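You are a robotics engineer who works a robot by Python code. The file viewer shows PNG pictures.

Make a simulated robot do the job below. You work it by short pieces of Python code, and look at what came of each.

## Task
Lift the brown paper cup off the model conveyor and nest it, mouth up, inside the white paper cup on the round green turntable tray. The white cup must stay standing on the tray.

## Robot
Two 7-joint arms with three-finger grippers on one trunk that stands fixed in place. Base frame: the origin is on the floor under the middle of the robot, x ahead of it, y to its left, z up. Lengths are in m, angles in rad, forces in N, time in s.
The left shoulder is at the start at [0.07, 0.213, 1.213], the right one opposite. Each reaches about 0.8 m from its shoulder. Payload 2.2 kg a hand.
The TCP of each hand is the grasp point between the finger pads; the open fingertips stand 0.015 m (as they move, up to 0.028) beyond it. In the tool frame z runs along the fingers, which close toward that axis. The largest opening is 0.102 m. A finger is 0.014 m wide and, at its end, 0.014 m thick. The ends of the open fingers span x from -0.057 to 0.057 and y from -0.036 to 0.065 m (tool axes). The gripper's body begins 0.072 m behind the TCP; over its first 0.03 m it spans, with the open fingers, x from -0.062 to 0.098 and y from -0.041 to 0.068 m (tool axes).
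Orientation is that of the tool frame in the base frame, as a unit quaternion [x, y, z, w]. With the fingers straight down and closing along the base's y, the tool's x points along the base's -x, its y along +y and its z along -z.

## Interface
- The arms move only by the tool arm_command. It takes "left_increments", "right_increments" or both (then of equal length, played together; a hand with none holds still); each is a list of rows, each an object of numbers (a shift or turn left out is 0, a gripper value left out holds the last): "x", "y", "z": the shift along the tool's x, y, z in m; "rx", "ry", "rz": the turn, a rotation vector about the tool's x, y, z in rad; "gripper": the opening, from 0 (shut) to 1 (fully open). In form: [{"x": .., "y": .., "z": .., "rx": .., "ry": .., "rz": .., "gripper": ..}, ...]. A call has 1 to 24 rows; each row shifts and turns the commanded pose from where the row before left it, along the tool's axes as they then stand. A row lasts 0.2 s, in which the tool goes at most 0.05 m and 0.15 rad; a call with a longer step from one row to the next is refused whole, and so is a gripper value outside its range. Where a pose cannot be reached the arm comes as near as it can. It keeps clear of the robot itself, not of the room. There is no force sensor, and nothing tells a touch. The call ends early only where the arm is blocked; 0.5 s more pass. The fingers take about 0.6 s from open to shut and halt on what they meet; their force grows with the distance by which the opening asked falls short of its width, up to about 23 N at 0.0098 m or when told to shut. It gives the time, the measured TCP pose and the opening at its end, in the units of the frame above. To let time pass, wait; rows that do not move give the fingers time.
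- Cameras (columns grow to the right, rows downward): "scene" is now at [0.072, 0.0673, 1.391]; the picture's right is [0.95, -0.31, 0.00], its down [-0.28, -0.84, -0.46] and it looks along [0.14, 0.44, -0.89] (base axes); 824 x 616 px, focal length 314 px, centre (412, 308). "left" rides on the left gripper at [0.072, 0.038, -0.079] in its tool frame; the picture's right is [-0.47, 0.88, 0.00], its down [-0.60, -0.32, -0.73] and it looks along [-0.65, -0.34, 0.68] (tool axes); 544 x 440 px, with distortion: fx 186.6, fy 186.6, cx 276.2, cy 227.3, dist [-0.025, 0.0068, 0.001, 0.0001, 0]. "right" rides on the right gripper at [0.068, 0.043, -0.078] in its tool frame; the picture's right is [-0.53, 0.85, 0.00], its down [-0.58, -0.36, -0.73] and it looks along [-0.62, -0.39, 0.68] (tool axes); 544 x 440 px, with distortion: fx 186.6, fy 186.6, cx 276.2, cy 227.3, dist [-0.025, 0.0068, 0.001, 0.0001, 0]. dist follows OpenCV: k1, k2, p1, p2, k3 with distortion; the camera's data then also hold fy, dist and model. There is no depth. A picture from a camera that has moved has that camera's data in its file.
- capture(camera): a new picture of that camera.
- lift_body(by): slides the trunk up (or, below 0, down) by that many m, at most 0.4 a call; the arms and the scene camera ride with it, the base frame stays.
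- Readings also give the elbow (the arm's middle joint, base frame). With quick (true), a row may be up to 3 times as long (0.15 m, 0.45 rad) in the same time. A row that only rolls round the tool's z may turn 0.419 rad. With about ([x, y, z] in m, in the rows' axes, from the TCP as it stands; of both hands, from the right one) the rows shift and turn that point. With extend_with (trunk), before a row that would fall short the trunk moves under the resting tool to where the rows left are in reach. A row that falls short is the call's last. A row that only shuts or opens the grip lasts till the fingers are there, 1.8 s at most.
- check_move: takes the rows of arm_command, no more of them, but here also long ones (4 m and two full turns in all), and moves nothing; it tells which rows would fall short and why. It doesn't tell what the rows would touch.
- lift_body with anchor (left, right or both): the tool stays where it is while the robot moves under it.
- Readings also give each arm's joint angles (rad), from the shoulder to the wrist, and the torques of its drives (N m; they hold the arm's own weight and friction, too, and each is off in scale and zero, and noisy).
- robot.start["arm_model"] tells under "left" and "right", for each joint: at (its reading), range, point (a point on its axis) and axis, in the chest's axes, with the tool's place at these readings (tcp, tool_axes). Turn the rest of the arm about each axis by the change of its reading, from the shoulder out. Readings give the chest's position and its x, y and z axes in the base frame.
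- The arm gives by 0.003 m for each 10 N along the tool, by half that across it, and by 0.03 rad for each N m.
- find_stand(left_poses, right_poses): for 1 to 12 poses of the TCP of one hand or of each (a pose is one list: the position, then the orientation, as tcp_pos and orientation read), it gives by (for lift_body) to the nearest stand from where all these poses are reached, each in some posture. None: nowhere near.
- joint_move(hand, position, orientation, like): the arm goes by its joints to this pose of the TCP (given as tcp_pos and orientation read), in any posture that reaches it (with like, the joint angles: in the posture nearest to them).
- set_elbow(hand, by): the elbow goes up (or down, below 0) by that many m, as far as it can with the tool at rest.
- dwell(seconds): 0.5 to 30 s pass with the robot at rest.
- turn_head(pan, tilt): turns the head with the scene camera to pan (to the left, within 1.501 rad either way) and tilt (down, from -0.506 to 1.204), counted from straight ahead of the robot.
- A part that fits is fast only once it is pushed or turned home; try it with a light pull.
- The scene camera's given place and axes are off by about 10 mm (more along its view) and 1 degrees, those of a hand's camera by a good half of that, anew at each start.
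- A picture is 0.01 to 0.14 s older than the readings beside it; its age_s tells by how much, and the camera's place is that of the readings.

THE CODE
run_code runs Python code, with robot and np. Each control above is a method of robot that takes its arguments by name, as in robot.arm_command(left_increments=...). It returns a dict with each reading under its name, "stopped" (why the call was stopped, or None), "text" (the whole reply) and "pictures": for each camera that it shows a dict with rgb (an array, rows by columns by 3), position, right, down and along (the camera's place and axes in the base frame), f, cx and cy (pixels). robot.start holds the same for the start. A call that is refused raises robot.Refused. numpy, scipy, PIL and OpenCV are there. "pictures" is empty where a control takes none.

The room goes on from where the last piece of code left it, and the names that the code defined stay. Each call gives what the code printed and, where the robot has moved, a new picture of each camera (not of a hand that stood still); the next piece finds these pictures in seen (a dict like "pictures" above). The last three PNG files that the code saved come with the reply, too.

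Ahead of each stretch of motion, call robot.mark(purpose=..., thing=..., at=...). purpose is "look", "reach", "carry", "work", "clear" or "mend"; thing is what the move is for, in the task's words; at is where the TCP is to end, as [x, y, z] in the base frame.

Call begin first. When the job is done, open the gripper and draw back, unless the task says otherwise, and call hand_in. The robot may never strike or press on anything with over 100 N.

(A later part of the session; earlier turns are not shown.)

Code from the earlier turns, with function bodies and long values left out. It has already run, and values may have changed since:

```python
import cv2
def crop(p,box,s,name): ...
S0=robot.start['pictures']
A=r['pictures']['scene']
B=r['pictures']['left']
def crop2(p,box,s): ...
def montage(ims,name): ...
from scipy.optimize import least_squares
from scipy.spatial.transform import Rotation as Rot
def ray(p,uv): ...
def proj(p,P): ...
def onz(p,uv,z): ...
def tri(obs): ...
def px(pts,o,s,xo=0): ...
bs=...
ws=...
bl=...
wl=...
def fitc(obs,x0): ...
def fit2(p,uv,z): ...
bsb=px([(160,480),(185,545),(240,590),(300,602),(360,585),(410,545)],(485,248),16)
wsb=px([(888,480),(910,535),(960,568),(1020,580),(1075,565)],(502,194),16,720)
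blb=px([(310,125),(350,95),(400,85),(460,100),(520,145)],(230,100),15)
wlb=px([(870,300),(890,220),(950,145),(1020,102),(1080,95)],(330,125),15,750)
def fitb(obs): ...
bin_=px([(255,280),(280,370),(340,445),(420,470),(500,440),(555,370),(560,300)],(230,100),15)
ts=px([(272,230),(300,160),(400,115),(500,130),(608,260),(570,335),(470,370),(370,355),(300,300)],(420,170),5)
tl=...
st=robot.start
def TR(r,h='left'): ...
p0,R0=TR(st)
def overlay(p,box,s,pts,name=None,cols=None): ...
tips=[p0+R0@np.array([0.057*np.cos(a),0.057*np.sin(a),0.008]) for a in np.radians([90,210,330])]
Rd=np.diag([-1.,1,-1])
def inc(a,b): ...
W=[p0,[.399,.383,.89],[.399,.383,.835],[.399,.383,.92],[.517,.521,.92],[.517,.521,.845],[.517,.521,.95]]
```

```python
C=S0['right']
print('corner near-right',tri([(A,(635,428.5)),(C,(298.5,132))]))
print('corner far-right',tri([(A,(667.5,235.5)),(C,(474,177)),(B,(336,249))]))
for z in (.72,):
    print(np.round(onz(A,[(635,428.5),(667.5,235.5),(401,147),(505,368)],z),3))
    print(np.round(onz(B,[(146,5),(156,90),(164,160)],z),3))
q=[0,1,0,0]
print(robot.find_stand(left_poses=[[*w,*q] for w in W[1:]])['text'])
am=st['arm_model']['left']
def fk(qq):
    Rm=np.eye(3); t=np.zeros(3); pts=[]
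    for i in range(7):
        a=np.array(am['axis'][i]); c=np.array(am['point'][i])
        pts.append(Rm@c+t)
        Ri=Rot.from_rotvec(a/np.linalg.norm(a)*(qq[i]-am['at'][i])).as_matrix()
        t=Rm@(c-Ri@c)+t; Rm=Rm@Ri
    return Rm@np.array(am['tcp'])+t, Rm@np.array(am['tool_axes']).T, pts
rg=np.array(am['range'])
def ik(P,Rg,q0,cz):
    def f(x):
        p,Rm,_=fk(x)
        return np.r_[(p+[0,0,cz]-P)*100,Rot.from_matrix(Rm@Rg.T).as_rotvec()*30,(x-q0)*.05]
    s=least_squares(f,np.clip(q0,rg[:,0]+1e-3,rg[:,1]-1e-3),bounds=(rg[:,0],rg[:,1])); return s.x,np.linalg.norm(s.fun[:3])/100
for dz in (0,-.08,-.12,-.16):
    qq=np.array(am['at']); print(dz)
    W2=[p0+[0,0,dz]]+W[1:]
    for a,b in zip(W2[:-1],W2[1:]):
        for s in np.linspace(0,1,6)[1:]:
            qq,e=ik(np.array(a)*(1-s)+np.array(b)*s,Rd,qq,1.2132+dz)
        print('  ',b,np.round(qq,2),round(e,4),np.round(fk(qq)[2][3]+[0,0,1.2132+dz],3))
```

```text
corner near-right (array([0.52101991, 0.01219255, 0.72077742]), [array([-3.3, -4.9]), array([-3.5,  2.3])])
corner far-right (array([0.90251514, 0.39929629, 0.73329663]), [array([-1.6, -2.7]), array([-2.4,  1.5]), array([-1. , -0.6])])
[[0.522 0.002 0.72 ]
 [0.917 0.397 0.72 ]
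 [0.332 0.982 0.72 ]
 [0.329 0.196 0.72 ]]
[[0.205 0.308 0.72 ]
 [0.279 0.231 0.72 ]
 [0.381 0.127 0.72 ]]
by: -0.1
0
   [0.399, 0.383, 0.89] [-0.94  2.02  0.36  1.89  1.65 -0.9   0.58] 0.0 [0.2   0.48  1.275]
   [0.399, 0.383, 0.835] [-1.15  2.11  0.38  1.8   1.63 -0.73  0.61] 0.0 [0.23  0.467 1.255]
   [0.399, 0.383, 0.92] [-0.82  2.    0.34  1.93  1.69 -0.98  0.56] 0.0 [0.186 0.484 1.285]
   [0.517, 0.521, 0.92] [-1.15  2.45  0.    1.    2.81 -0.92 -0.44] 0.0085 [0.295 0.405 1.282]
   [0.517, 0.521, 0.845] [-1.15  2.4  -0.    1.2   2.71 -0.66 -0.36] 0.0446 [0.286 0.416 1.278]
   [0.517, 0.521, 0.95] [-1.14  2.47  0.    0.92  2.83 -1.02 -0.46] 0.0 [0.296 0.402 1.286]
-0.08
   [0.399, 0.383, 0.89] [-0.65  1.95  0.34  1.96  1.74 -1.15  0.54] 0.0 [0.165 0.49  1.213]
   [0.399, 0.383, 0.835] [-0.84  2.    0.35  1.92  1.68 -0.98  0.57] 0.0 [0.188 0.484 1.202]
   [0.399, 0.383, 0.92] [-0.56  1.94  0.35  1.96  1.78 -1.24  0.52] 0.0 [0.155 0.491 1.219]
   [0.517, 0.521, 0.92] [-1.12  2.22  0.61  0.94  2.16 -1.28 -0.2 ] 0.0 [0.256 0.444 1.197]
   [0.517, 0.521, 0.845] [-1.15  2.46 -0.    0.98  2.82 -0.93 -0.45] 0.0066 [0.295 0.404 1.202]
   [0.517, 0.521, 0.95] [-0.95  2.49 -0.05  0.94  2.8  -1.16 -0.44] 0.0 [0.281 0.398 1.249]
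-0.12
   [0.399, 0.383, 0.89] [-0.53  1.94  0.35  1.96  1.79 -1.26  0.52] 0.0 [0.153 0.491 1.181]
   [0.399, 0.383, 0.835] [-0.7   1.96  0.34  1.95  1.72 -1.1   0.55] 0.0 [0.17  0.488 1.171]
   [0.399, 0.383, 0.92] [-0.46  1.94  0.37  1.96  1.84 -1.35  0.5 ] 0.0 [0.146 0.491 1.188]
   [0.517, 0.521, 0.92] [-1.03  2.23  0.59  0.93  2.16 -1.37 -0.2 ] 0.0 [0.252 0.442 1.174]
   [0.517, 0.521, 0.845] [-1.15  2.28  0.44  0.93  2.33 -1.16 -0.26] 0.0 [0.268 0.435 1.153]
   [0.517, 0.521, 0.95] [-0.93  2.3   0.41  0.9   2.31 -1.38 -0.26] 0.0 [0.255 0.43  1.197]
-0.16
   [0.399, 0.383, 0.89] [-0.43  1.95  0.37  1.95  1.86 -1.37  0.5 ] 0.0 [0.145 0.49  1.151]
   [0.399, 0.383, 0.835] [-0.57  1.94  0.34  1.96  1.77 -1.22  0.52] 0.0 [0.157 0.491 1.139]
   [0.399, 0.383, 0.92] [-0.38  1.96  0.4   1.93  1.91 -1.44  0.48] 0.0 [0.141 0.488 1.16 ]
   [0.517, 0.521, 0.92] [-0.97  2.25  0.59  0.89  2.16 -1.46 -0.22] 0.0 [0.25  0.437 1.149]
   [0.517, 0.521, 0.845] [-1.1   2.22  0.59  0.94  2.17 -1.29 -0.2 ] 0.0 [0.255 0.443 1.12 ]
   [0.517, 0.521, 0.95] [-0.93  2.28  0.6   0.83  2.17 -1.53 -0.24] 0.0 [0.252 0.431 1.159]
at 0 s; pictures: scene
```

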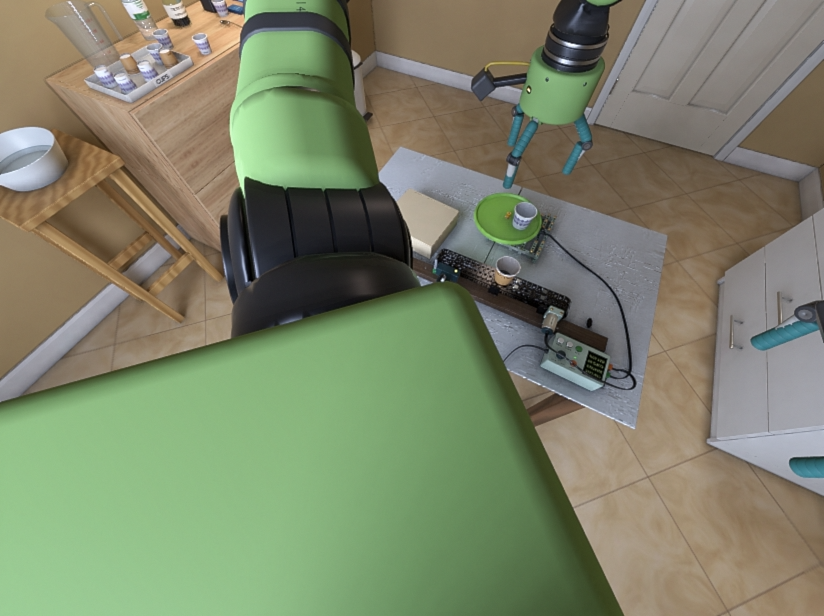

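```python
robot.mark(purpose='reach',thing='brown paper cup',at=[0.399,0.383,0.838])
r1=robot.lift_body(by=-0.16); print(r1['text'])
```

```text
time_s: 2.6
left_tcp_pos: [0.3895, 0.4267, 0.902]
left_orientation: [0.0, 1.0, 0.0, -0.001]
left_grip_width: 0.1
left_joint angles: [-0.29, 1.827, 0.309, 1.881, 1.808, -1.506, 0.379]
left_joint torques: [7.14, 11.2, 6.27, -1.34, -0.04, 0.1, 0.06]
left_elbow: [0.1196, 0.5015, 1.1272]
right_tcp_pos: [0.4132, 0.0244, 0.9691]
right_orientation: [0.0, 1.0, 0.0, 0.0]
right_grip_width: 0.0998
right_joint angles: [1.803, 0.201, -1.417, 1.649, -1.325, 1.749, -1.655]
right_joint torques: [13.42, 0.77, 7.81, -1.02, -0.09, -0.02, 0.04]
right_elbow: [0.36, -0.2458, 1.1276]
trunk travel left (down, up): [-0.59, 0.35]
chest position: [-0.0007, -0.0003, 1.0544]
chest axes: [[1.0, 0.0, 0.0002], [0.0, 1.0, 0.0001], [-0.0002, -0.0001, 1.0]]
head pan, tilt: [1.255, 1.089]
at 3 s; pictures: scene, right, left
```

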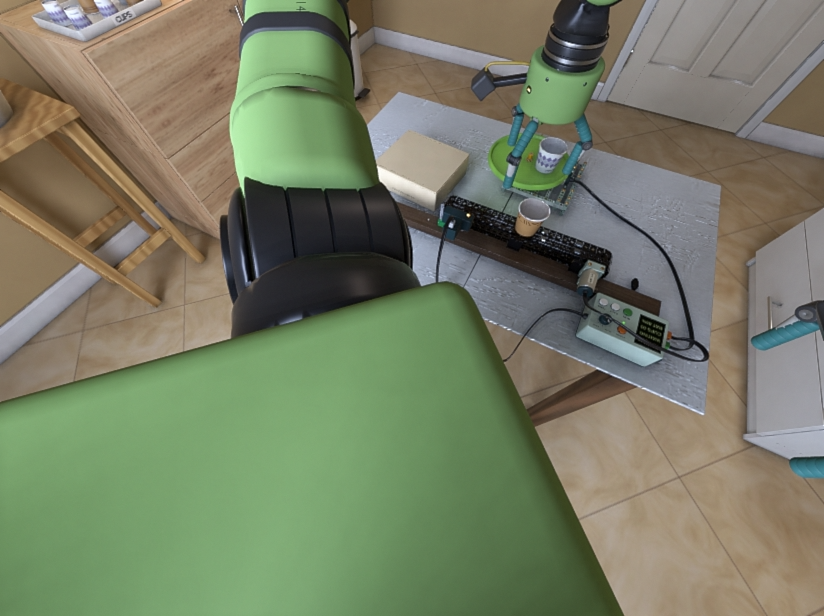

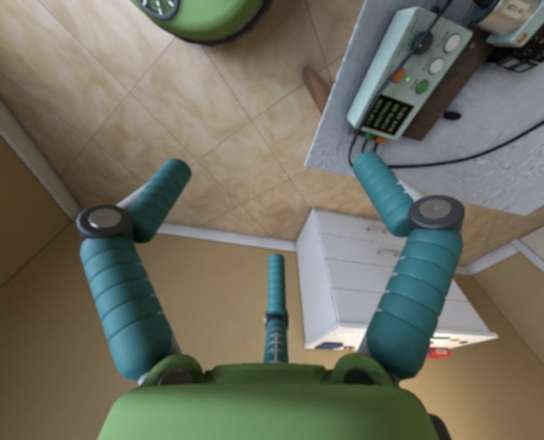

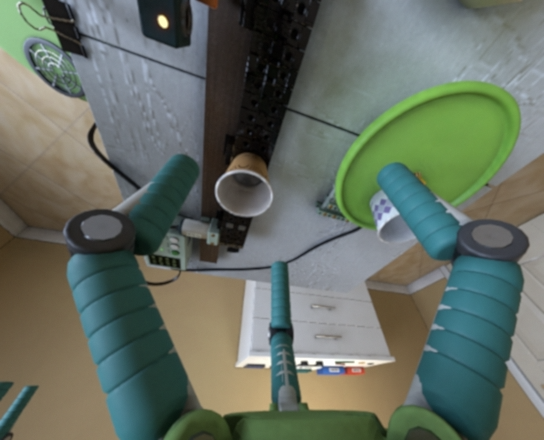

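```python
A1,B1=seen['scene'],seen['left']
print(A1['position'],B1['position'])
montage([crop2(A1,(510,192,555,242),16),crop2(A1,(528,130,573,180),16)],'a.png')
montage([crop2(B1,(208,146,280,222),12),crop2(B1,(360,155,432,250),9)],'b.png')
montage([crop2(B1,(140,140,220,220),8),crop2(B1,(260,250,300,330),8),crop2(B1,(365,150,445,230),8)],'c.png')
```

```text
[0.0718 0.0672 1.2317] [0.3163 0.4637 0.9796]
at 3 s; pictures: a.png, b.png, c.png
```

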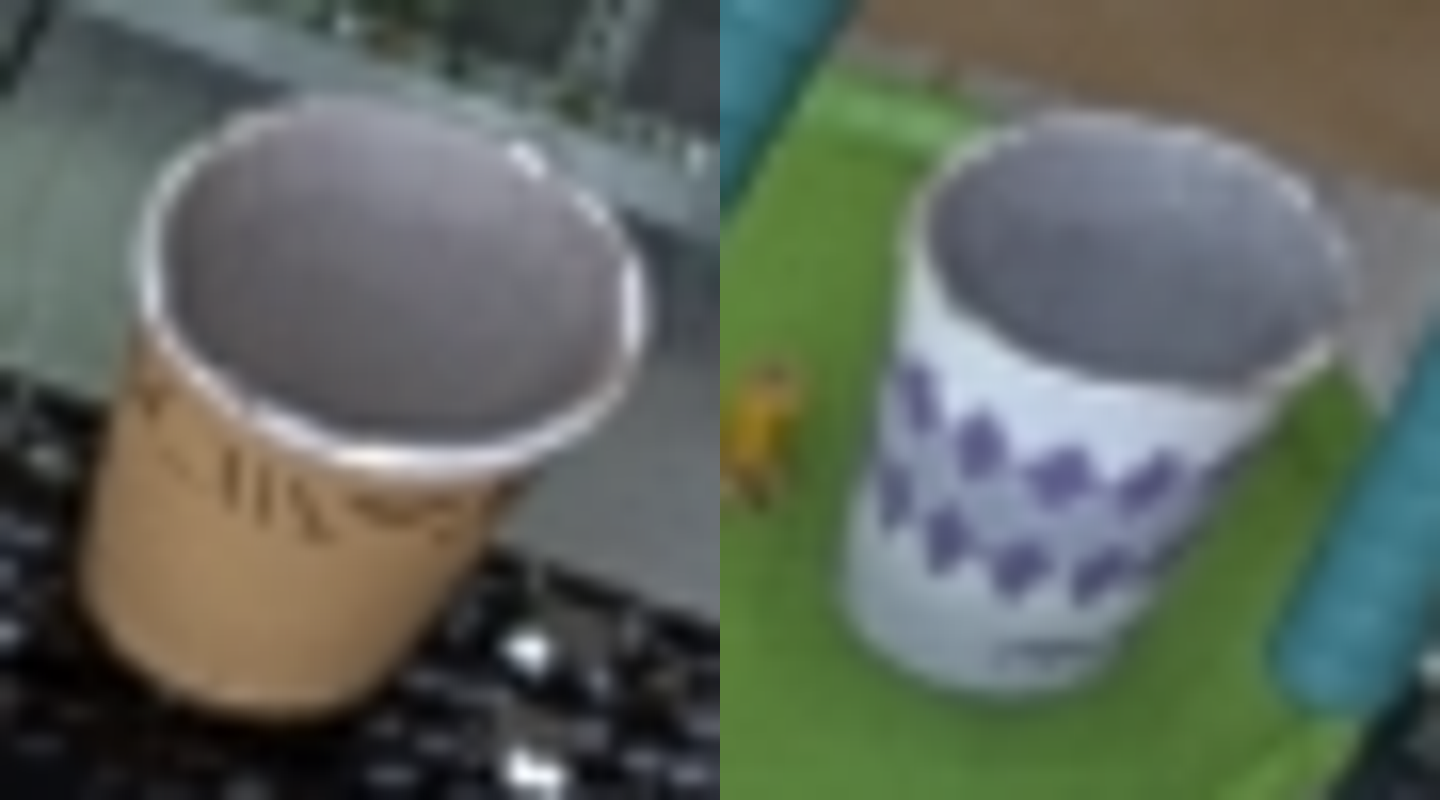

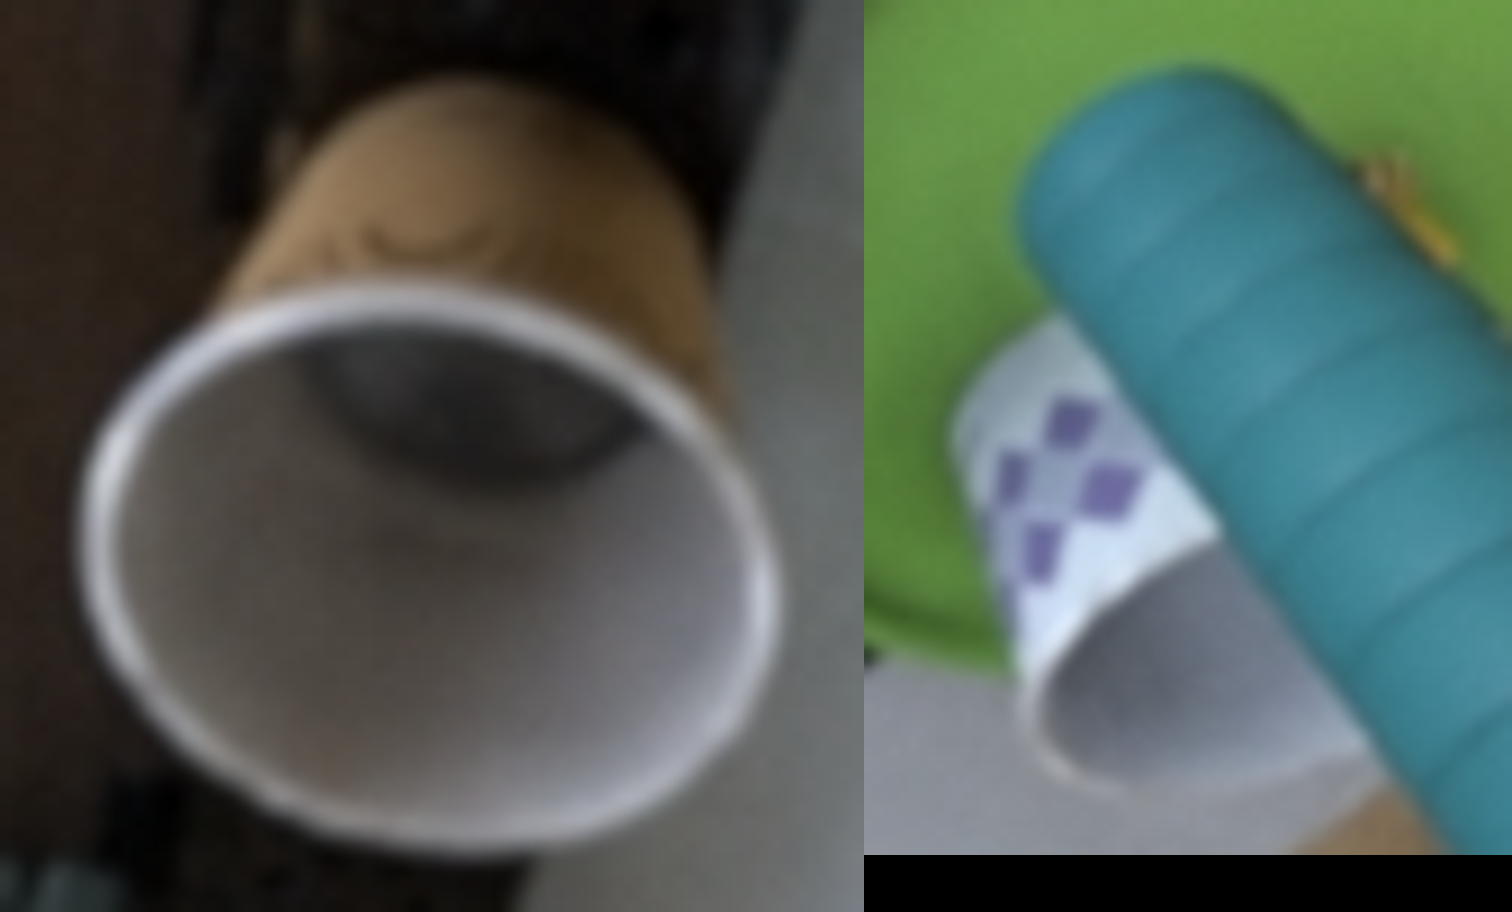

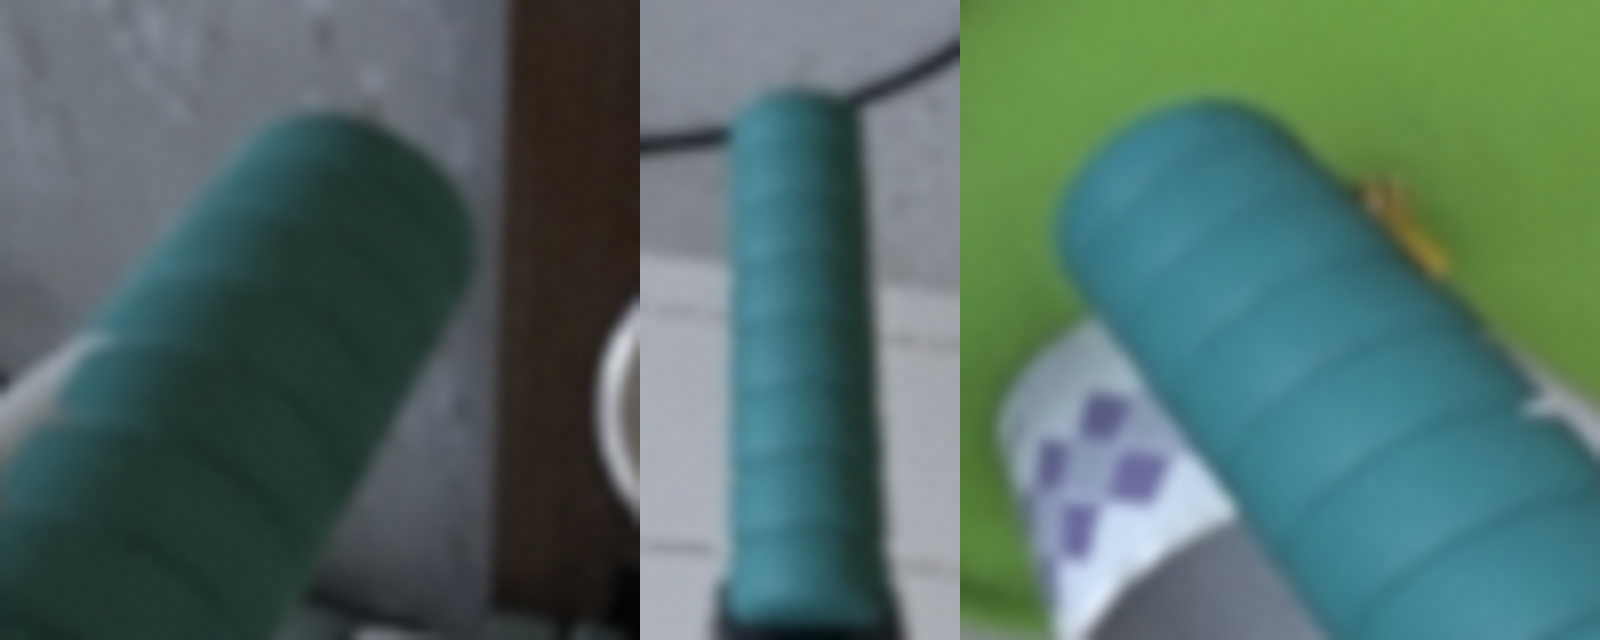

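```python
bs1=px([(330,103),(430,112),(525,158),(595,212),(635,300),(600,400),(520,450),(440,464),(350,452),(240,410),(165,330),(150,250),(185,170),(250,120)],(510,192),16)
ws1=px([(1100,118),(1200,138),(1300,200),(1345,280),(1320,350),(1250,390),(1150,390),(1040,360),(950,300),(918,230),(945,165),(1020,125)],(528,130),16,720)
bl1=px([(400,302),(520,320),(630,375),(720,465),(765,590),(735,700),(650,790),(560,828),(450,838),(330,818),(220,762),(130,665),(97,540),(120,435),(190,360),(280,318)],(208,146),12)
wl1=px([(1200,540),(1130,580),(1060,650),(1030,710),(1060,768),(1130,792),(1250,782),(1350,750)],(360,155),9,864)
fL=[px([(100,320),(180,222),(240,145),(275,118),(320,112),(380,128),(440,170),(472,225),(465,280),(400,395),(330,510),(280,610)],(140,140),8),
    px([(728,550),(730,350),(730,140),(750,103),(795,88),(845,100),(862,135),(875,350),(885,550)],(260,250),8,640),
    px([(1320,620),(1230,495),(1100,320),(1062,260),(1062,200),(1110,140),(1200,99),(1270,115),(1350,188),(1480,325)],(365,150),8,960)]
fS=[px([(315,1010),(300,1080),(310,1103),(335,1110),(358,1100),(385,1030),(400,970)],(460,30),7),
    px([(810,800),(765,890),(718,985),(725,1005),(750,1013),(775,1000),(820,925)],(460,30),7),
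    px([(375,640),(352,720),(331,790),(340,808),(360,813),(410,730),(440,620)],(460,30),7)]
angs=np.radians([330,210,90])
def corr(p,x):
    Rc=np.stack([p['right'],p['down'],p['along']],1)
    R2=Rc@Rot.from_rotvec(x[3:6]).as_matrix()
    o=dict(p); o['position']=p['position']+Rc@x[:3]; o['right'],o['down'],o['along']=R2.T
    return o
def fing_res(p,uv,tp,tR,ang,rad,zt,rf=.007,re=.0035):
    d=ray(p,uv)@tR; o=tR.T@(p['position']-tp); c=np.array([rad*np.cos(ang),rad*np.sin(ang)])
    t0=((c-o[:2])@d[:,:2].T)/np.sum(d[:,:2]**2,1)
    t=t0[:,None]+np.linspace(-.02,.02,161)[None]
    P=o+t[...,None]*d[:,None]
    a=np.linalg.norm(P[...,:2]-c,axis=-1)-(rf-re); b=P[...,2]-(zt-re)
    sd=np.minimum(np.maximum(a,b),0)+np.hypot(np.maximum(a,0),np.maximum(b,0))-re
    return sd.min(1),t0
def circ_res(p,uv,c,rr):
    th=np.linspace(0,2*np.pi,241); E=proj(p,np.c_[c[0]+rr*np.cos(th),c[1]+rr*np.sin(th),np.full_like(th,c[2])])
    a=E[:-1]; e=E[1:]-a
    w=uv[:,None]-a[None]; s=np.clip((w*e).sum(-1)/(e*e).sum(-1),0,1)
    dd=np.linalg.norm(w-s[...,None]*e,axis=-1); k=dd.argmin(1); i=np.arange(len(uv))
    sg=np.sign(w[i,k,0]*e[k,1]-w[i,k,1]*e[k,0])
    return dd[i,k]*sg
p1,R1=TR(r1)
# pictures' own pose noise: small per-picture offsets
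def model(x,det=False):
    cs,cl=x[0:6],x[6:12]; br,wh=x[12:16],x[16:20]; rad,zt,rf,re=x[20:24]; e=x[24:36].reshape(4,3)
    cams=[corr(A,cs),corr(A1,cs),corr(B,cl),corr(B1,cl)]
    res=[]
    for k,(c_,b_,w_) in enumerate(zip(cams,(bs,bs1,bl,bl1),(ws,ws1,wl,wl1))):
        c2=dict(c_); c2['position']=c_['position']+e[k]
        res+= [circ_res(c2,b_,br[:3],br[3])/.5,circ_res(c2,w_,wh[:3],wh[3])/.5]
    for a,u in zip(angs,fL):
        s,t=fing_res(camL(p1,R1,cl),u,p1,R1,a,rad,zt,rf,re); res.append(s/t*186/.7)
    for a,u in zip(angs,fS):
        s,t=fing_res(cams[1],u,p1,R1,a,rad,zt,rf,re); res.append(s/t*314/.7)
    res+=[cs[:3]/[.007,.007,.012],cs[3:]/.013,cl[:3]/.005,cl[3:]/.008,np.array([(rad-.057)/.0005,(zt-.0155)/.0007,(rf-.007)/.0004,(re-.0035)/.001]),e.ravel()/.0006]
    return res if det else np.concatenate(res)
print('cam in tool',R0.T@(B['position']-p0),R1.T@(B1['position']-p1))
print(R1.T@np.stack([B1['right'],B1['down'],B1['along']],1))
cpos=(R0.T@(B['position']-p0)+R1.T@(B1['position']-p1))/2
cR=R1.T@np.stack([B1['right'],B1['down'],B1['along']],1)
cpos=0.5*cpos+0.5*np.array([.072,.038,-.079])
def camL(tp,tR,cl):
    o=dict(B1); o['position']=tp+tR@cpos; o['right'],o['down'],o['along']=(tR@cR).T
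    return corr(o,cl)
x0=np.r_[np.zeros(12),.399,.383,.821,.0265,.516,.521,.82,.027,.057,.0155,.007,.0035,np.zeros(12)]
sol=least_squares(model,x0,x_scale=.001,diff_step=None,loss='soft_l1'); X=sol.x
np.set_printoptions(precision=4,suppress=True,linewidth=150)
print('scene',X[:6],'\nleft',X[6:12],'\nbrown',X[12:16],'\nwhite',X[16:20],'\nfinger',X[20:24],'\n',X[24:])
print([round(float(np.sqrt(np.mean(r**2))),2) for r in model(X,True)])
print(np.sqrt(np.diag(np.linalg.inv(sol.jac.T@sol.jac)))[:24])
```

```text
cam in tool [ 0.07167751  0.03834328 -0.07695672] [ 0.07335505  0.037      -0.07745344]
[[-0.46459527 -0.60203659 -0.6493633 ]
 [ 0.8855     -0.3183     -0.3386    ]
 [-0.0028292  -0.73230554  0.68100264]]
scene [ 0.011  -0.0057  0.0185  0.006  -0.0031 -0.0038] 
left [-0.0063 -0.0034  0.0102  0.0002  0.0056  0.0019] 
brown [0.3964 0.3831 0.8358 0.0248] 
white [0.4996 0.5081 0.845  0.0247] 
finger [0.0586 0.0154 0.0067 0.0035] 
 [-0.      0.0001  0.0001 -0.0003 -0.0001 -0.0005  0.0003  0.0003 -0.0001  0.     -0.0003  0.0005]
[0.41, 0.38, 0.44, 0.48, 0.27, 0.45, 0.3, 0.42, 0.59, 0.26, 0.63, 0.48, 0.35, 0.38, 1.36, 0.35, 1.44, 0.42, 1.61, 0.48]
[0.0025 0.0035 0.0038 0.0044 0.0041 0.0044 0.0005 0.0008 0.0014 0.0036 0.0044 0.0025 0.0008 0.0008 0.0015 0.0002 0.0012 0.001  0.0016 0.0002 0.0006
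 0.0007 0.0001 0.0009]
at 3 s; pictures: none, as the robot has not moved
```

```python
print('L only brown',fitc([(B,bl),(B1,bl1)],[.4,.38,.82,.03]))
print('L only white',fitc([(B,wl),(B1,wl1)],[.5,.52,.82,.03]))
print('S only brown',fitc([(A,bs),(A1,bs1)],[.4,.38,.82,.03]))
print('S only white',fitc([(A,ws),(A1,ws1)],[.5,.52,.82,.03]))
def circ(c,r,n=40):
    th=np.linspace(0,2*np.pi,n,endpoint=False); return np.c_[c[0]+r*np.cos(th),c[1]+r*np.sin(th),np.full(n,c[2])]
def fingpts(tp,tR,rad,zt):
    out=[]
    for a in angs:
        for z in (zt-.003,zt-.02,zt-.04): out.append(tp+circ([rad*np.cos(a),rad*np.sin(a),z],.007,20)@tR.T)
    return np.concatenate(out)
cB1=camL(p1,R1,X[6:12]); cA1=corr(A1,X[:6])
overlay(cB1,(100,100,500,370),4,[fingpts(p1,R1,X[20],X[21]),circ(X[12:15],X[15]),circ(X[16:19],X[19])],'a.png')
overlay(cA1,(470,90,620,250),7,[fingpts(p1,R1,X[20],X[21]),circ(X[12:15],X[15]),circ(X[16:19],X[19])],'b.png')
```

```text
L only brown (array([0.3947, 0.3889, 0.8431, 0.025 ]), np.float64(0.0005671688813441606))
L only white (array([0.4974, 0.5144, 0.8536, 0.0245]), np.float64(0.0004934567683748414))
S only brown (array([0.3802, 0.3666, 0.8517, 0.0247]), np.float64(0.00041204259606228785))
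S only white (array([0.4817, 0.4884, 0.8614, 0.0243]), np.float64(0.000500354773145403))
at 3 s; pictures: a.png, b.png
```

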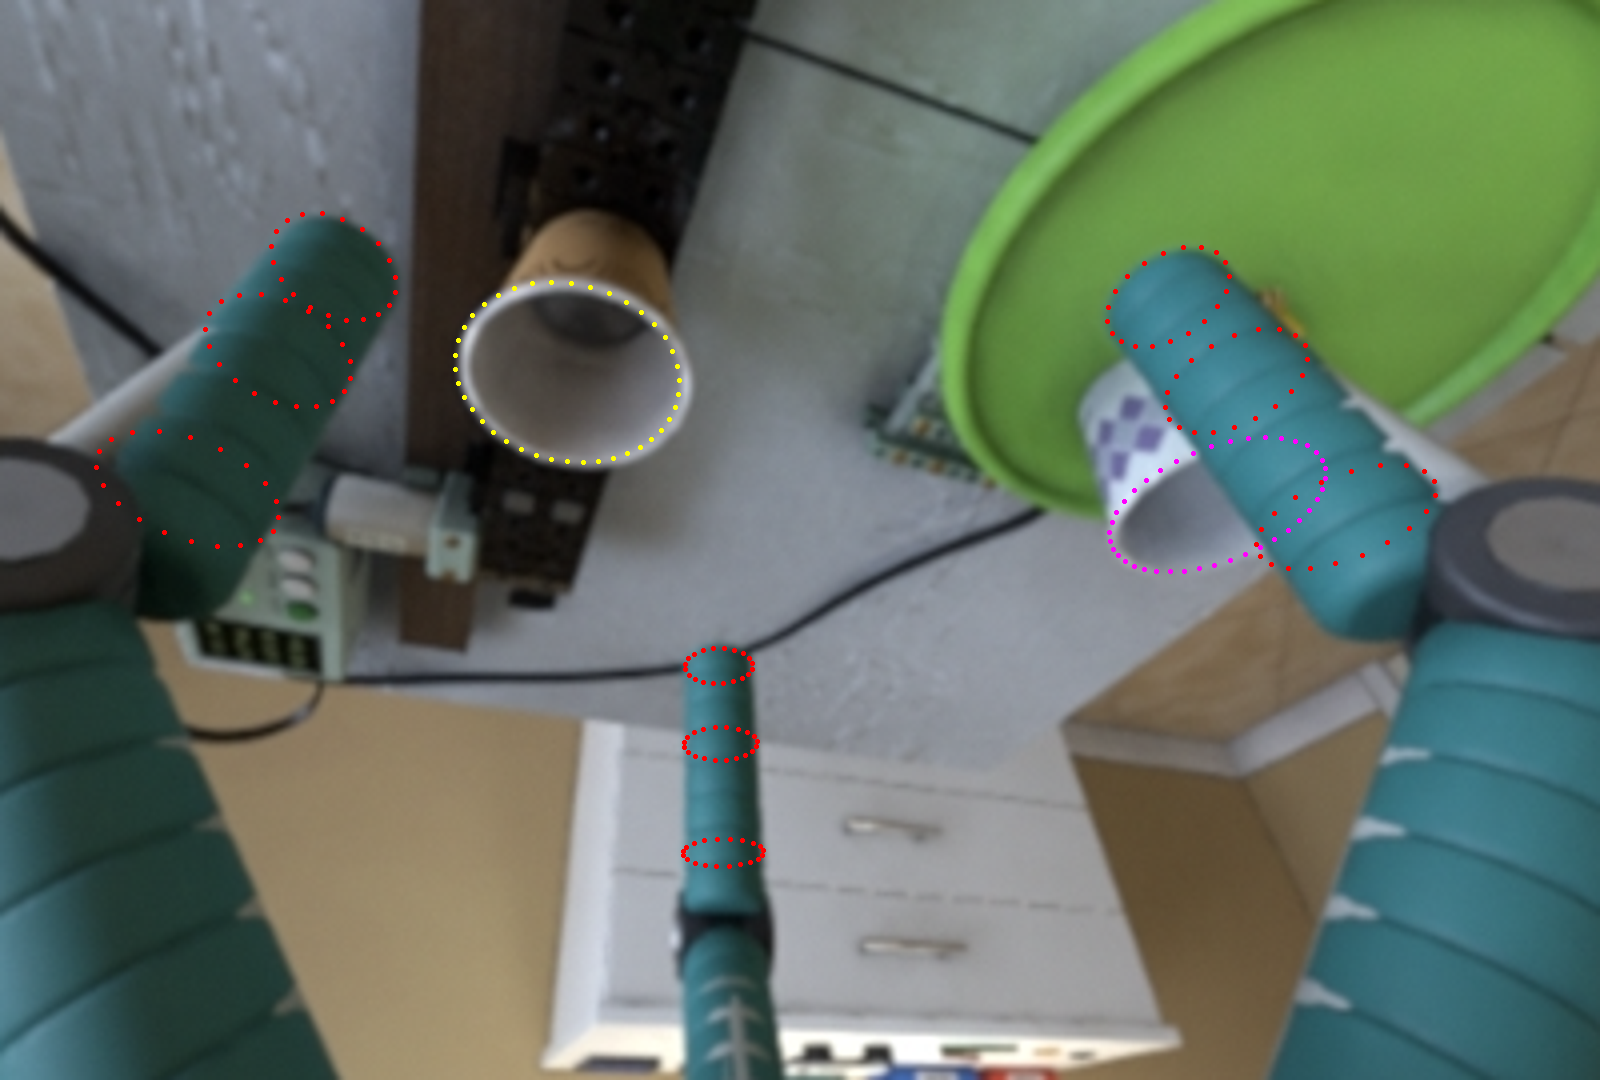

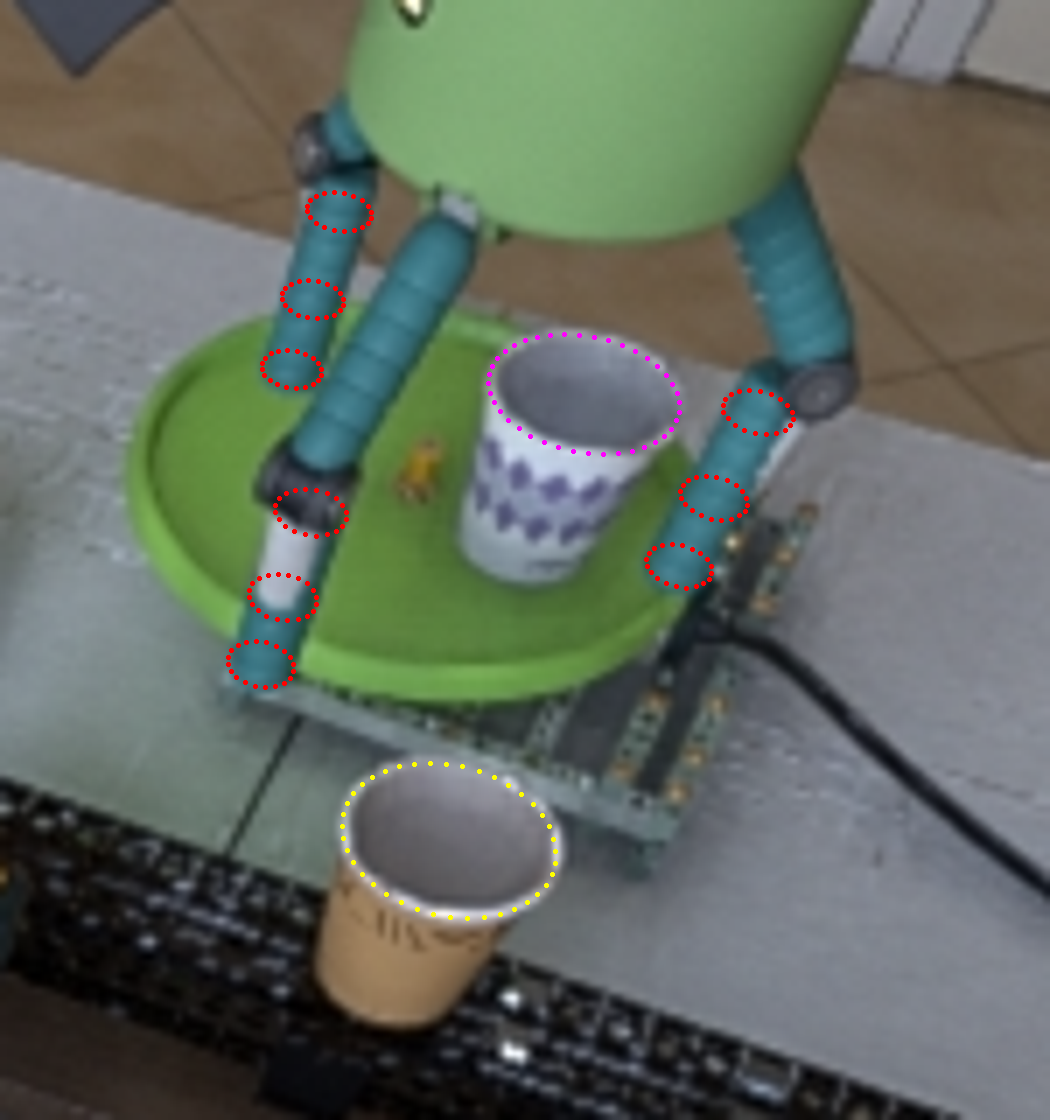

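```python
def rows_from(pts,start,Rm=Rd,grips=None):
    rows=[]; prev=np.array(start,float)
    for i,P in enumerate(pts):
        d=Rm.T@(np.array(P)-prev); prev=np.array(P,float)
        r=dict(x=float(d[0]),y=float(d[1]),z=float(d[2]))
        if grips is not None and grips[i] is not None: r['gripper']=float(grips[i])
        rows.append(r)
    return rows
def bez(ctrl,n):
    ctrl=[np.array(c,float) for c in ctrl]; out=[]
    for s in np.linspace(0,1,n+1)[1:]:
        s=0.5*s+0.5*(3*s*s-2*s**3)
        c=ctrl
        while len(c)>1: c=[a*(1-s)+b*s for a,b in zip(c[:-1],c[1:])]
        out.append(c[0])
    return out
cur=np.array([0.3893,0.4260,0.9023])
goal=np.array([0.3964,0.3831,0.865])
pts=bez([cur,[goal[0],goal[1],0.895],goal],6)
rows=rows_from(pts,cur,grips=np.linspace(.95,.68,6))
print(robot.check_move(left_increments=rows)['text'])
r2=robot.arm_command(left_increments=rows); print(r2['text'])
```

```text
every row is in reach
time_s: 4.1
left_tcp_pos: [0.3962, 0.384, 0.8641]
left_orientation: [-0.001, 1.0, 0.003, -0.002]
left_grip_width: 0.0671
left_joint angles: [-0.478, 1.941, 0.344, 1.97, 1.815, -1.307, 0.518]
left_joint torques: [8.53, 9.19, 5.8, -1.21, 0.0, 0.06, 0.05]
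left_elbow: [0.1484, 0.4887, 1.1461]
right_tcp_pos: [0.4136, 0.0246, 0.9683]
right_orientation: [0.0, 1.0, 0.0, 0.0]
right_grip_width: 0.0998
right_joint angles: [1.803, 0.201, -1.417, 1.649, -1.325, 1.749, -1.655]
right_joint torques: [13.48, 0.73, 8.2, -1.39, -0.04, 0.06, 0.0]
right_elbow: [0.3619, -0.2483, 1.1254]
left joints allow a turn about the tool's z of: [3.491, -2.793]
trunk travel left (down, up): [-0.59, 0.35]
chest position: [-0.0004, -0.0001, 1.0544]
chest axes: [[1.0, 0.0, -0.0001], [0.0, 1.0, -0.0001], [0.0001, 0.0001, 1.0]]
head pan, tilt: [1.255, 1.089]
at 4 s; pictures: scene, left
```

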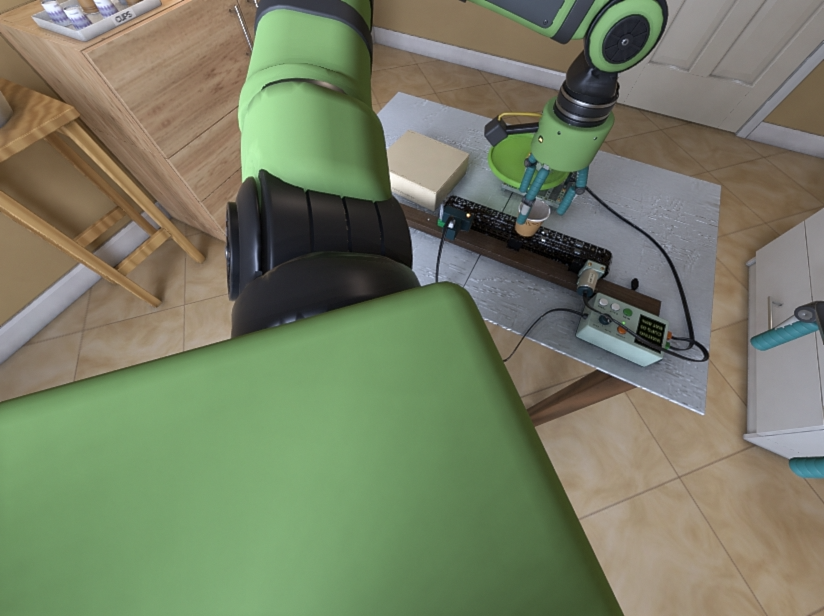

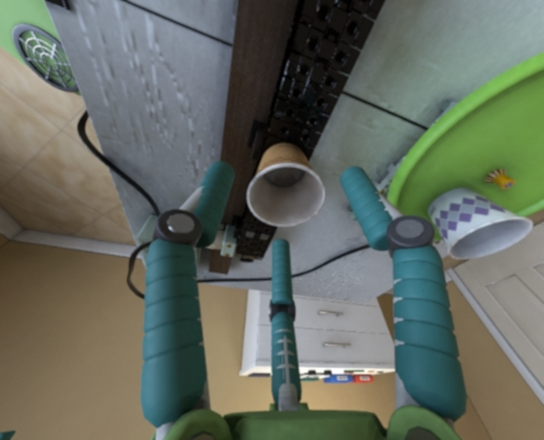

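```python
A2,B2=seen['scene'],seen['left']; p2,R2=TR(r2)
print(B2['position'],R2.T@(B2['position']-p2))
cB2=camL(p2,R2,X[6:12]); cA2=corr(A2,X[:6])
crop2(B2,(190,135,400,275),7).save('a.png')
montage([crop2(A2,(505,170,585,245),10),crop2(B2,(420,160,544,270),7)],'b.png')
overlay(cB2,(170,120,544,320),4,[fingpts(p2,R2,.0671/2+.0086,.024),circ(X[12:15],X[15]),circ(X[16:19],X[19])],'c.png')
```

```text
[0.3246 0.4194 0.9431] [ 0.0718  0.036  -0.0785]
at 4 s; pictures: a.png, b.png, c.png
```

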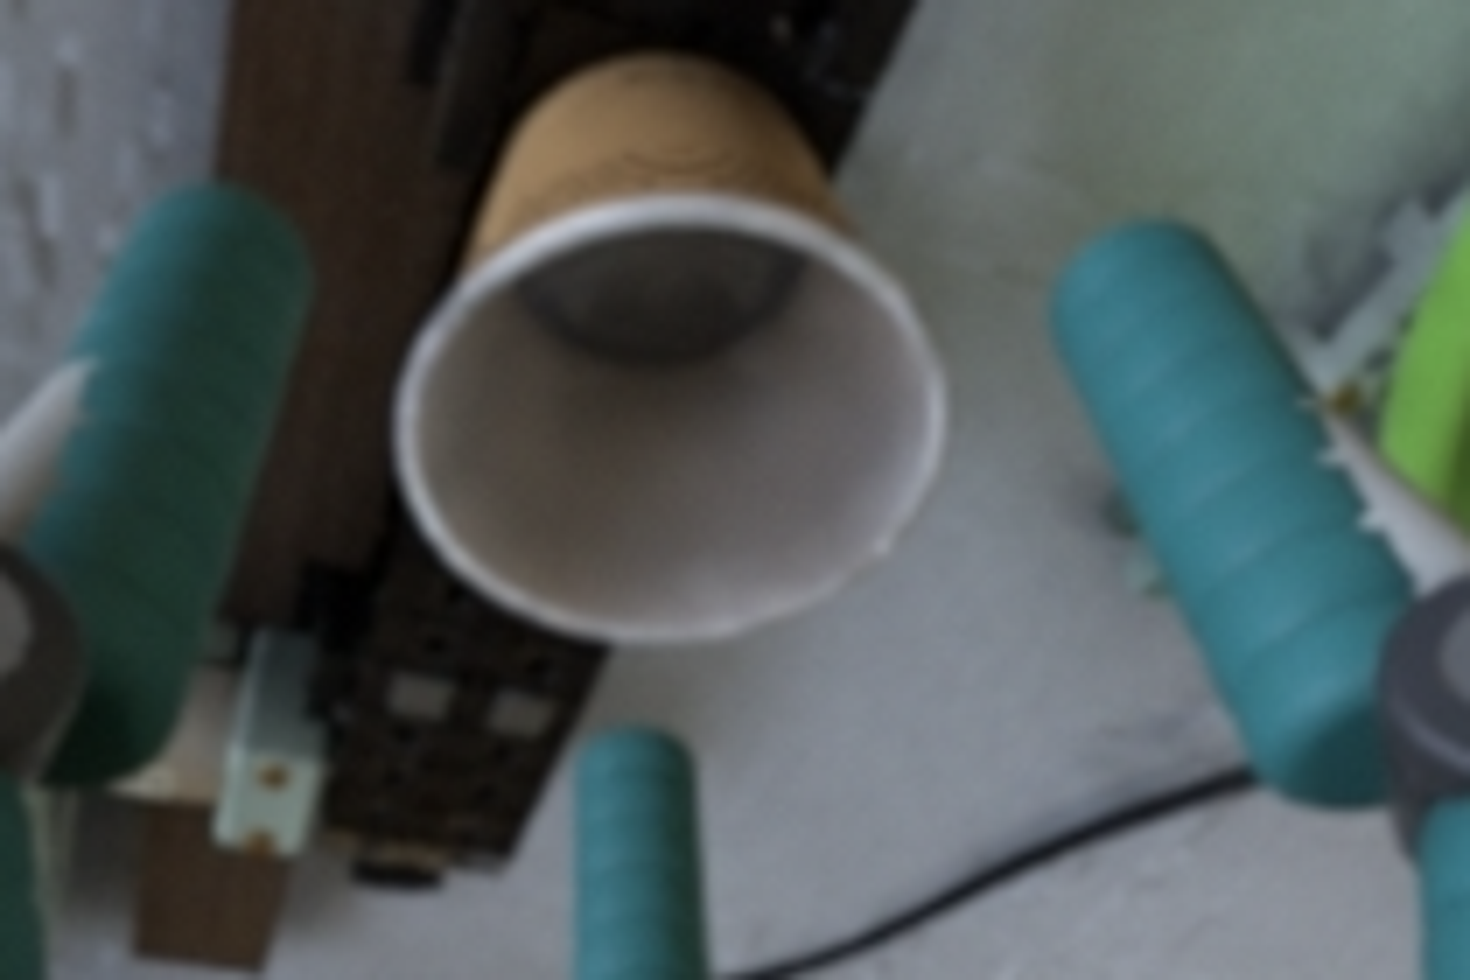

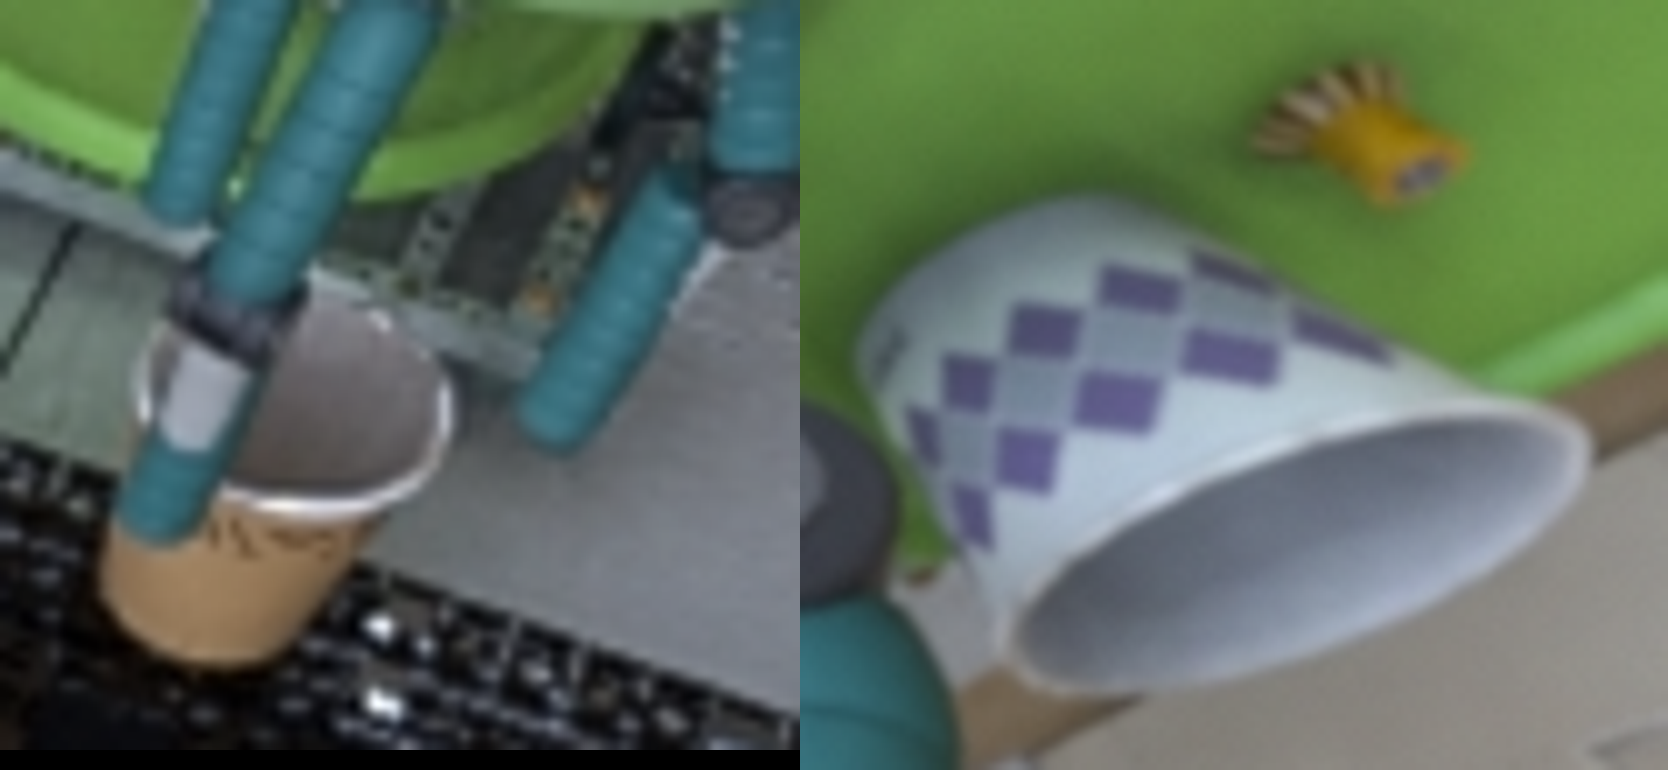

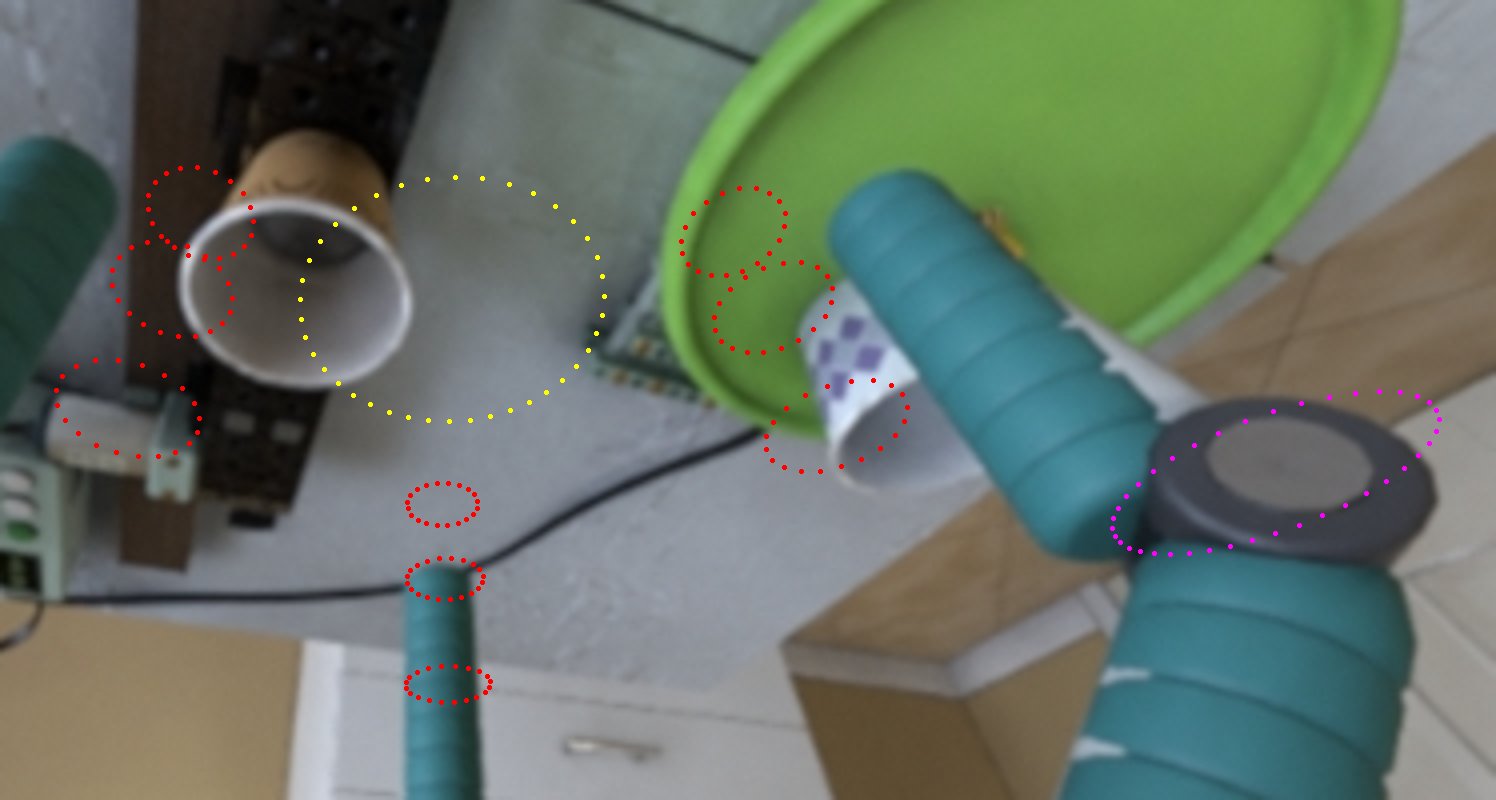

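```python
bl2=px([(690,208),(800,228),(880,285),(930,370),(930,450),(882,545),(800,605),(720,632),(630,635),(530,612),(445,545),(405,440),(420,355),(480,282),(580,226)],(190,135),7)
wl2=px([(1480,405),(1550,413),(1585,455),(1545,520),(1440,590),(1300,655),(1170,685),(1070,688),(1012,650),(1040,590),(1150,505),(1270,450),(1380,420)],(420,160),7,800)
fL2=[px([(75,350),(120,260),(165,200),(215,183),(270,205),(305,255),(310,295),(270,440),(215,620)],(190,135),7),
     px([(575,950),(575,780),(590,742),(630,728),(680,742),(695,780),(708,950)],(190,135),7),
     px([(1240,740),(1150,550),(1060,360),(1052,300),(1090,245),(1150,220),(1205,240),(1260,320),(1300,385)],(190,135),7)]
fS2=[px([(140,440),(115,510),(125,535),(160,547),(195,535),(225,460)],(505,170),10),
     px([(620,225),(565,325),(518,410),(525,440),(555,453),(590,435),(640,355)],(505,170),10),
     px([(200,30),(170,120),(143,195),(155,218),(185,227),(215,205),(255,110)],(505,170),10)]
cpos=np.mean([R0.T@(B['position']-p0),R1.T@(B1['position']-p1),R2.T@(B2['position']-p2),[.072,.038,-.079],[.072,.038,-.079]],0); print(cpos)
def toolpose(P,r):
    Rc=np.stack([P['right'],P['down'],P['along']],1); tR=Rot.from_matrix(Rc@cR.T)
    tp,tR2=TR(r); tR=Rot.concatenate([tR,Rot.from_matrix(tR2)]).mean().as_matrix()
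    return (tp+P['position']-tR@cpos)/2,tR
def camL(tp,tR,cl,P=None):
    o=dict(P or B1); o['position']=tp+tR@cpos; o['right'],o['down'],o['along']=(tR@cR).T
    return corr(o,cl)
TP=[toolpose(B,st),toolpose(B1,r1),toolpose(B2,r2)]
print([t[0] for t in TP])
def model2(x,det=False):
    cs,cl=x[0:6],x[6:12]; br,wh=x[12:16],x[16:20]; rad,zt,rf,re,rad2,zt2=x[20:26]; e=x[26:44].reshape(3,6); es=x[44:47]
    T=[(tp+e[k,:3],Rot.from_rotvec(e[k,3:]).as_matrix()@tR) for k,(tp,tR) in enumerate(TP)]
    a0=corr(A,cs); a0['position']=a0['position']+es
    cams=[a0,corr(A1,cs)]+[camL(*t,cl) for t in T]
    res=[]
    for c_,b_,w_ in zip(cams,(bs,bs1,bl,bl1,bl2),(ws,ws1,wl,wl1,wl2)):
        res+= [circ_res(c_,b_,br[:3],br[3])/.4,circ_res(c_,w_,wh[:3],wh[3])/.4]
    for t,cl_,uL,uS,ra,z_ in((T[1],cams[3],fL,fS,rad,zt),(T[2],cams[4],fL2,fS2,rad2,zt2)):
        for a,u in zip(angs,uL):
            s,tt=fing_res(cl_,u,*t,a,ra,z_,rf,re); res.append(s/tt*186/.6)
        for a,u in zip(angs,uS):
            s,tt=fing_res(cams[1],u,*t,a,ra,z_,rf,re); res.append(s/tt*314/.5)
    res+=[cs[:3]/[.007,.007,.012],cs[3:]/.013,cl[:3]/.005,cl[3:]/.008,np.array([(rad-.057)/.0005,(zt-.0155)/.0007,(rf-.007)/.0004,(re-.0035)/.001,(rad-rad2-(.1-.0671)/2)/.0005]),(e/[.0006,.0006,.0006,.002,.002,.002]).ravel(),es/.0008]
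    return res if det else np.concatenate(res)
x0=np.r_[X[:24],.042,.024,np.zeros(21)]
sol=least_squares(model2,x0,x_scale=.001,loss='soft_l1'); X2=sol.x
print('scene',X2[:6],'\nleft',X2[6:12],'\nbrown',X2[12:16],'\nwhite',X2[16:20],'\nfinger',X2[20:26],'\n',X2[26:])
print([round(float(np.sqrt(np.mean(r**2))),2) for r in model2(X2,True)])
print(np.sqrt(np.diag(np.linalg.inv(sol.jac.T@sol.jac)))[:26])
e=X2[26:44].reshape(3,6); T2=(TP[2][0]+e[2,:3],Rot.from_rotvec(e[2,3:]).as_matrix()@TP[2][1])
print('tool',T2[0],'brown in tool',T2[1].T@(X2[12:15]-T2[0]))
cB2=camL(*T2,X2[6:12],B2)
overlay(cB2,(170,120,544,320),4,[fingpts(*T2,X2[24],X2[25]),circ(X2[12:15],X2[15]),circ(X2[16:19],X2[19])],'c.png')
```

```text
[ 0.0722  0.0375 -0.0782]
[array([0.3892, 0.4255, 1.062 ]), array([0.3889, 0.4265, 0.9016]), array([0.3963, 0.3832, 0.8642])]
scene [ 0.0118 -0.0052  0.0207  0.007  -0.002  -0.0074] 
left [-0.0066 -0.0034  0.0105  0.0019  0.0102  0.0021] 
brown [0.3971 0.3837 0.8358 0.0248] 
white [0.5004 0.5092 0.8448 0.0247] 
finger [0.0584 0.0154 0.0066 0.0036 0.0417 0.0251] 
 [ 0.0007  0.0002 -0.0002  0.0003 -0.0008 -0.0005 -0.0001 -0.0004  0.0005 -0.0012 -0.0002  0.0012 -0.0005  0.0001 -0.0002  0.0012  0.     -0.0007
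 -0.0001  0.0001  0.0004]
[0.56, 0.51, 0.57, 0.6, 0.34, 0.58, 0.37, 0.51, 0.53, 0.45, 0.77, 0.33, 0.64, 0.64, 0.39, 0.5, 0.68, 0.3, 0.69, 0.34, 0.74, 0.54, 1.45, 0.46, 1.49, 0.77, 1.3, 0.54, 0.31]
[0.0021 0.0026 0.0031 0.0036 0.0036 0.0032 0.0004 0.0008 0.001  0.0029 0.003  0.0018 0.0006 0.0005 0.0011 0.0002 0.0009 0.0008 0.0013 0.0002 0.0004
 0.0007 0.0001 0.0009 0.0003 0.0008]
tool [0.3958 0.3833 0.8641] brown in tool [-0.0015  0.0002  0.0282]
at 4 s; pictures: c.png
```

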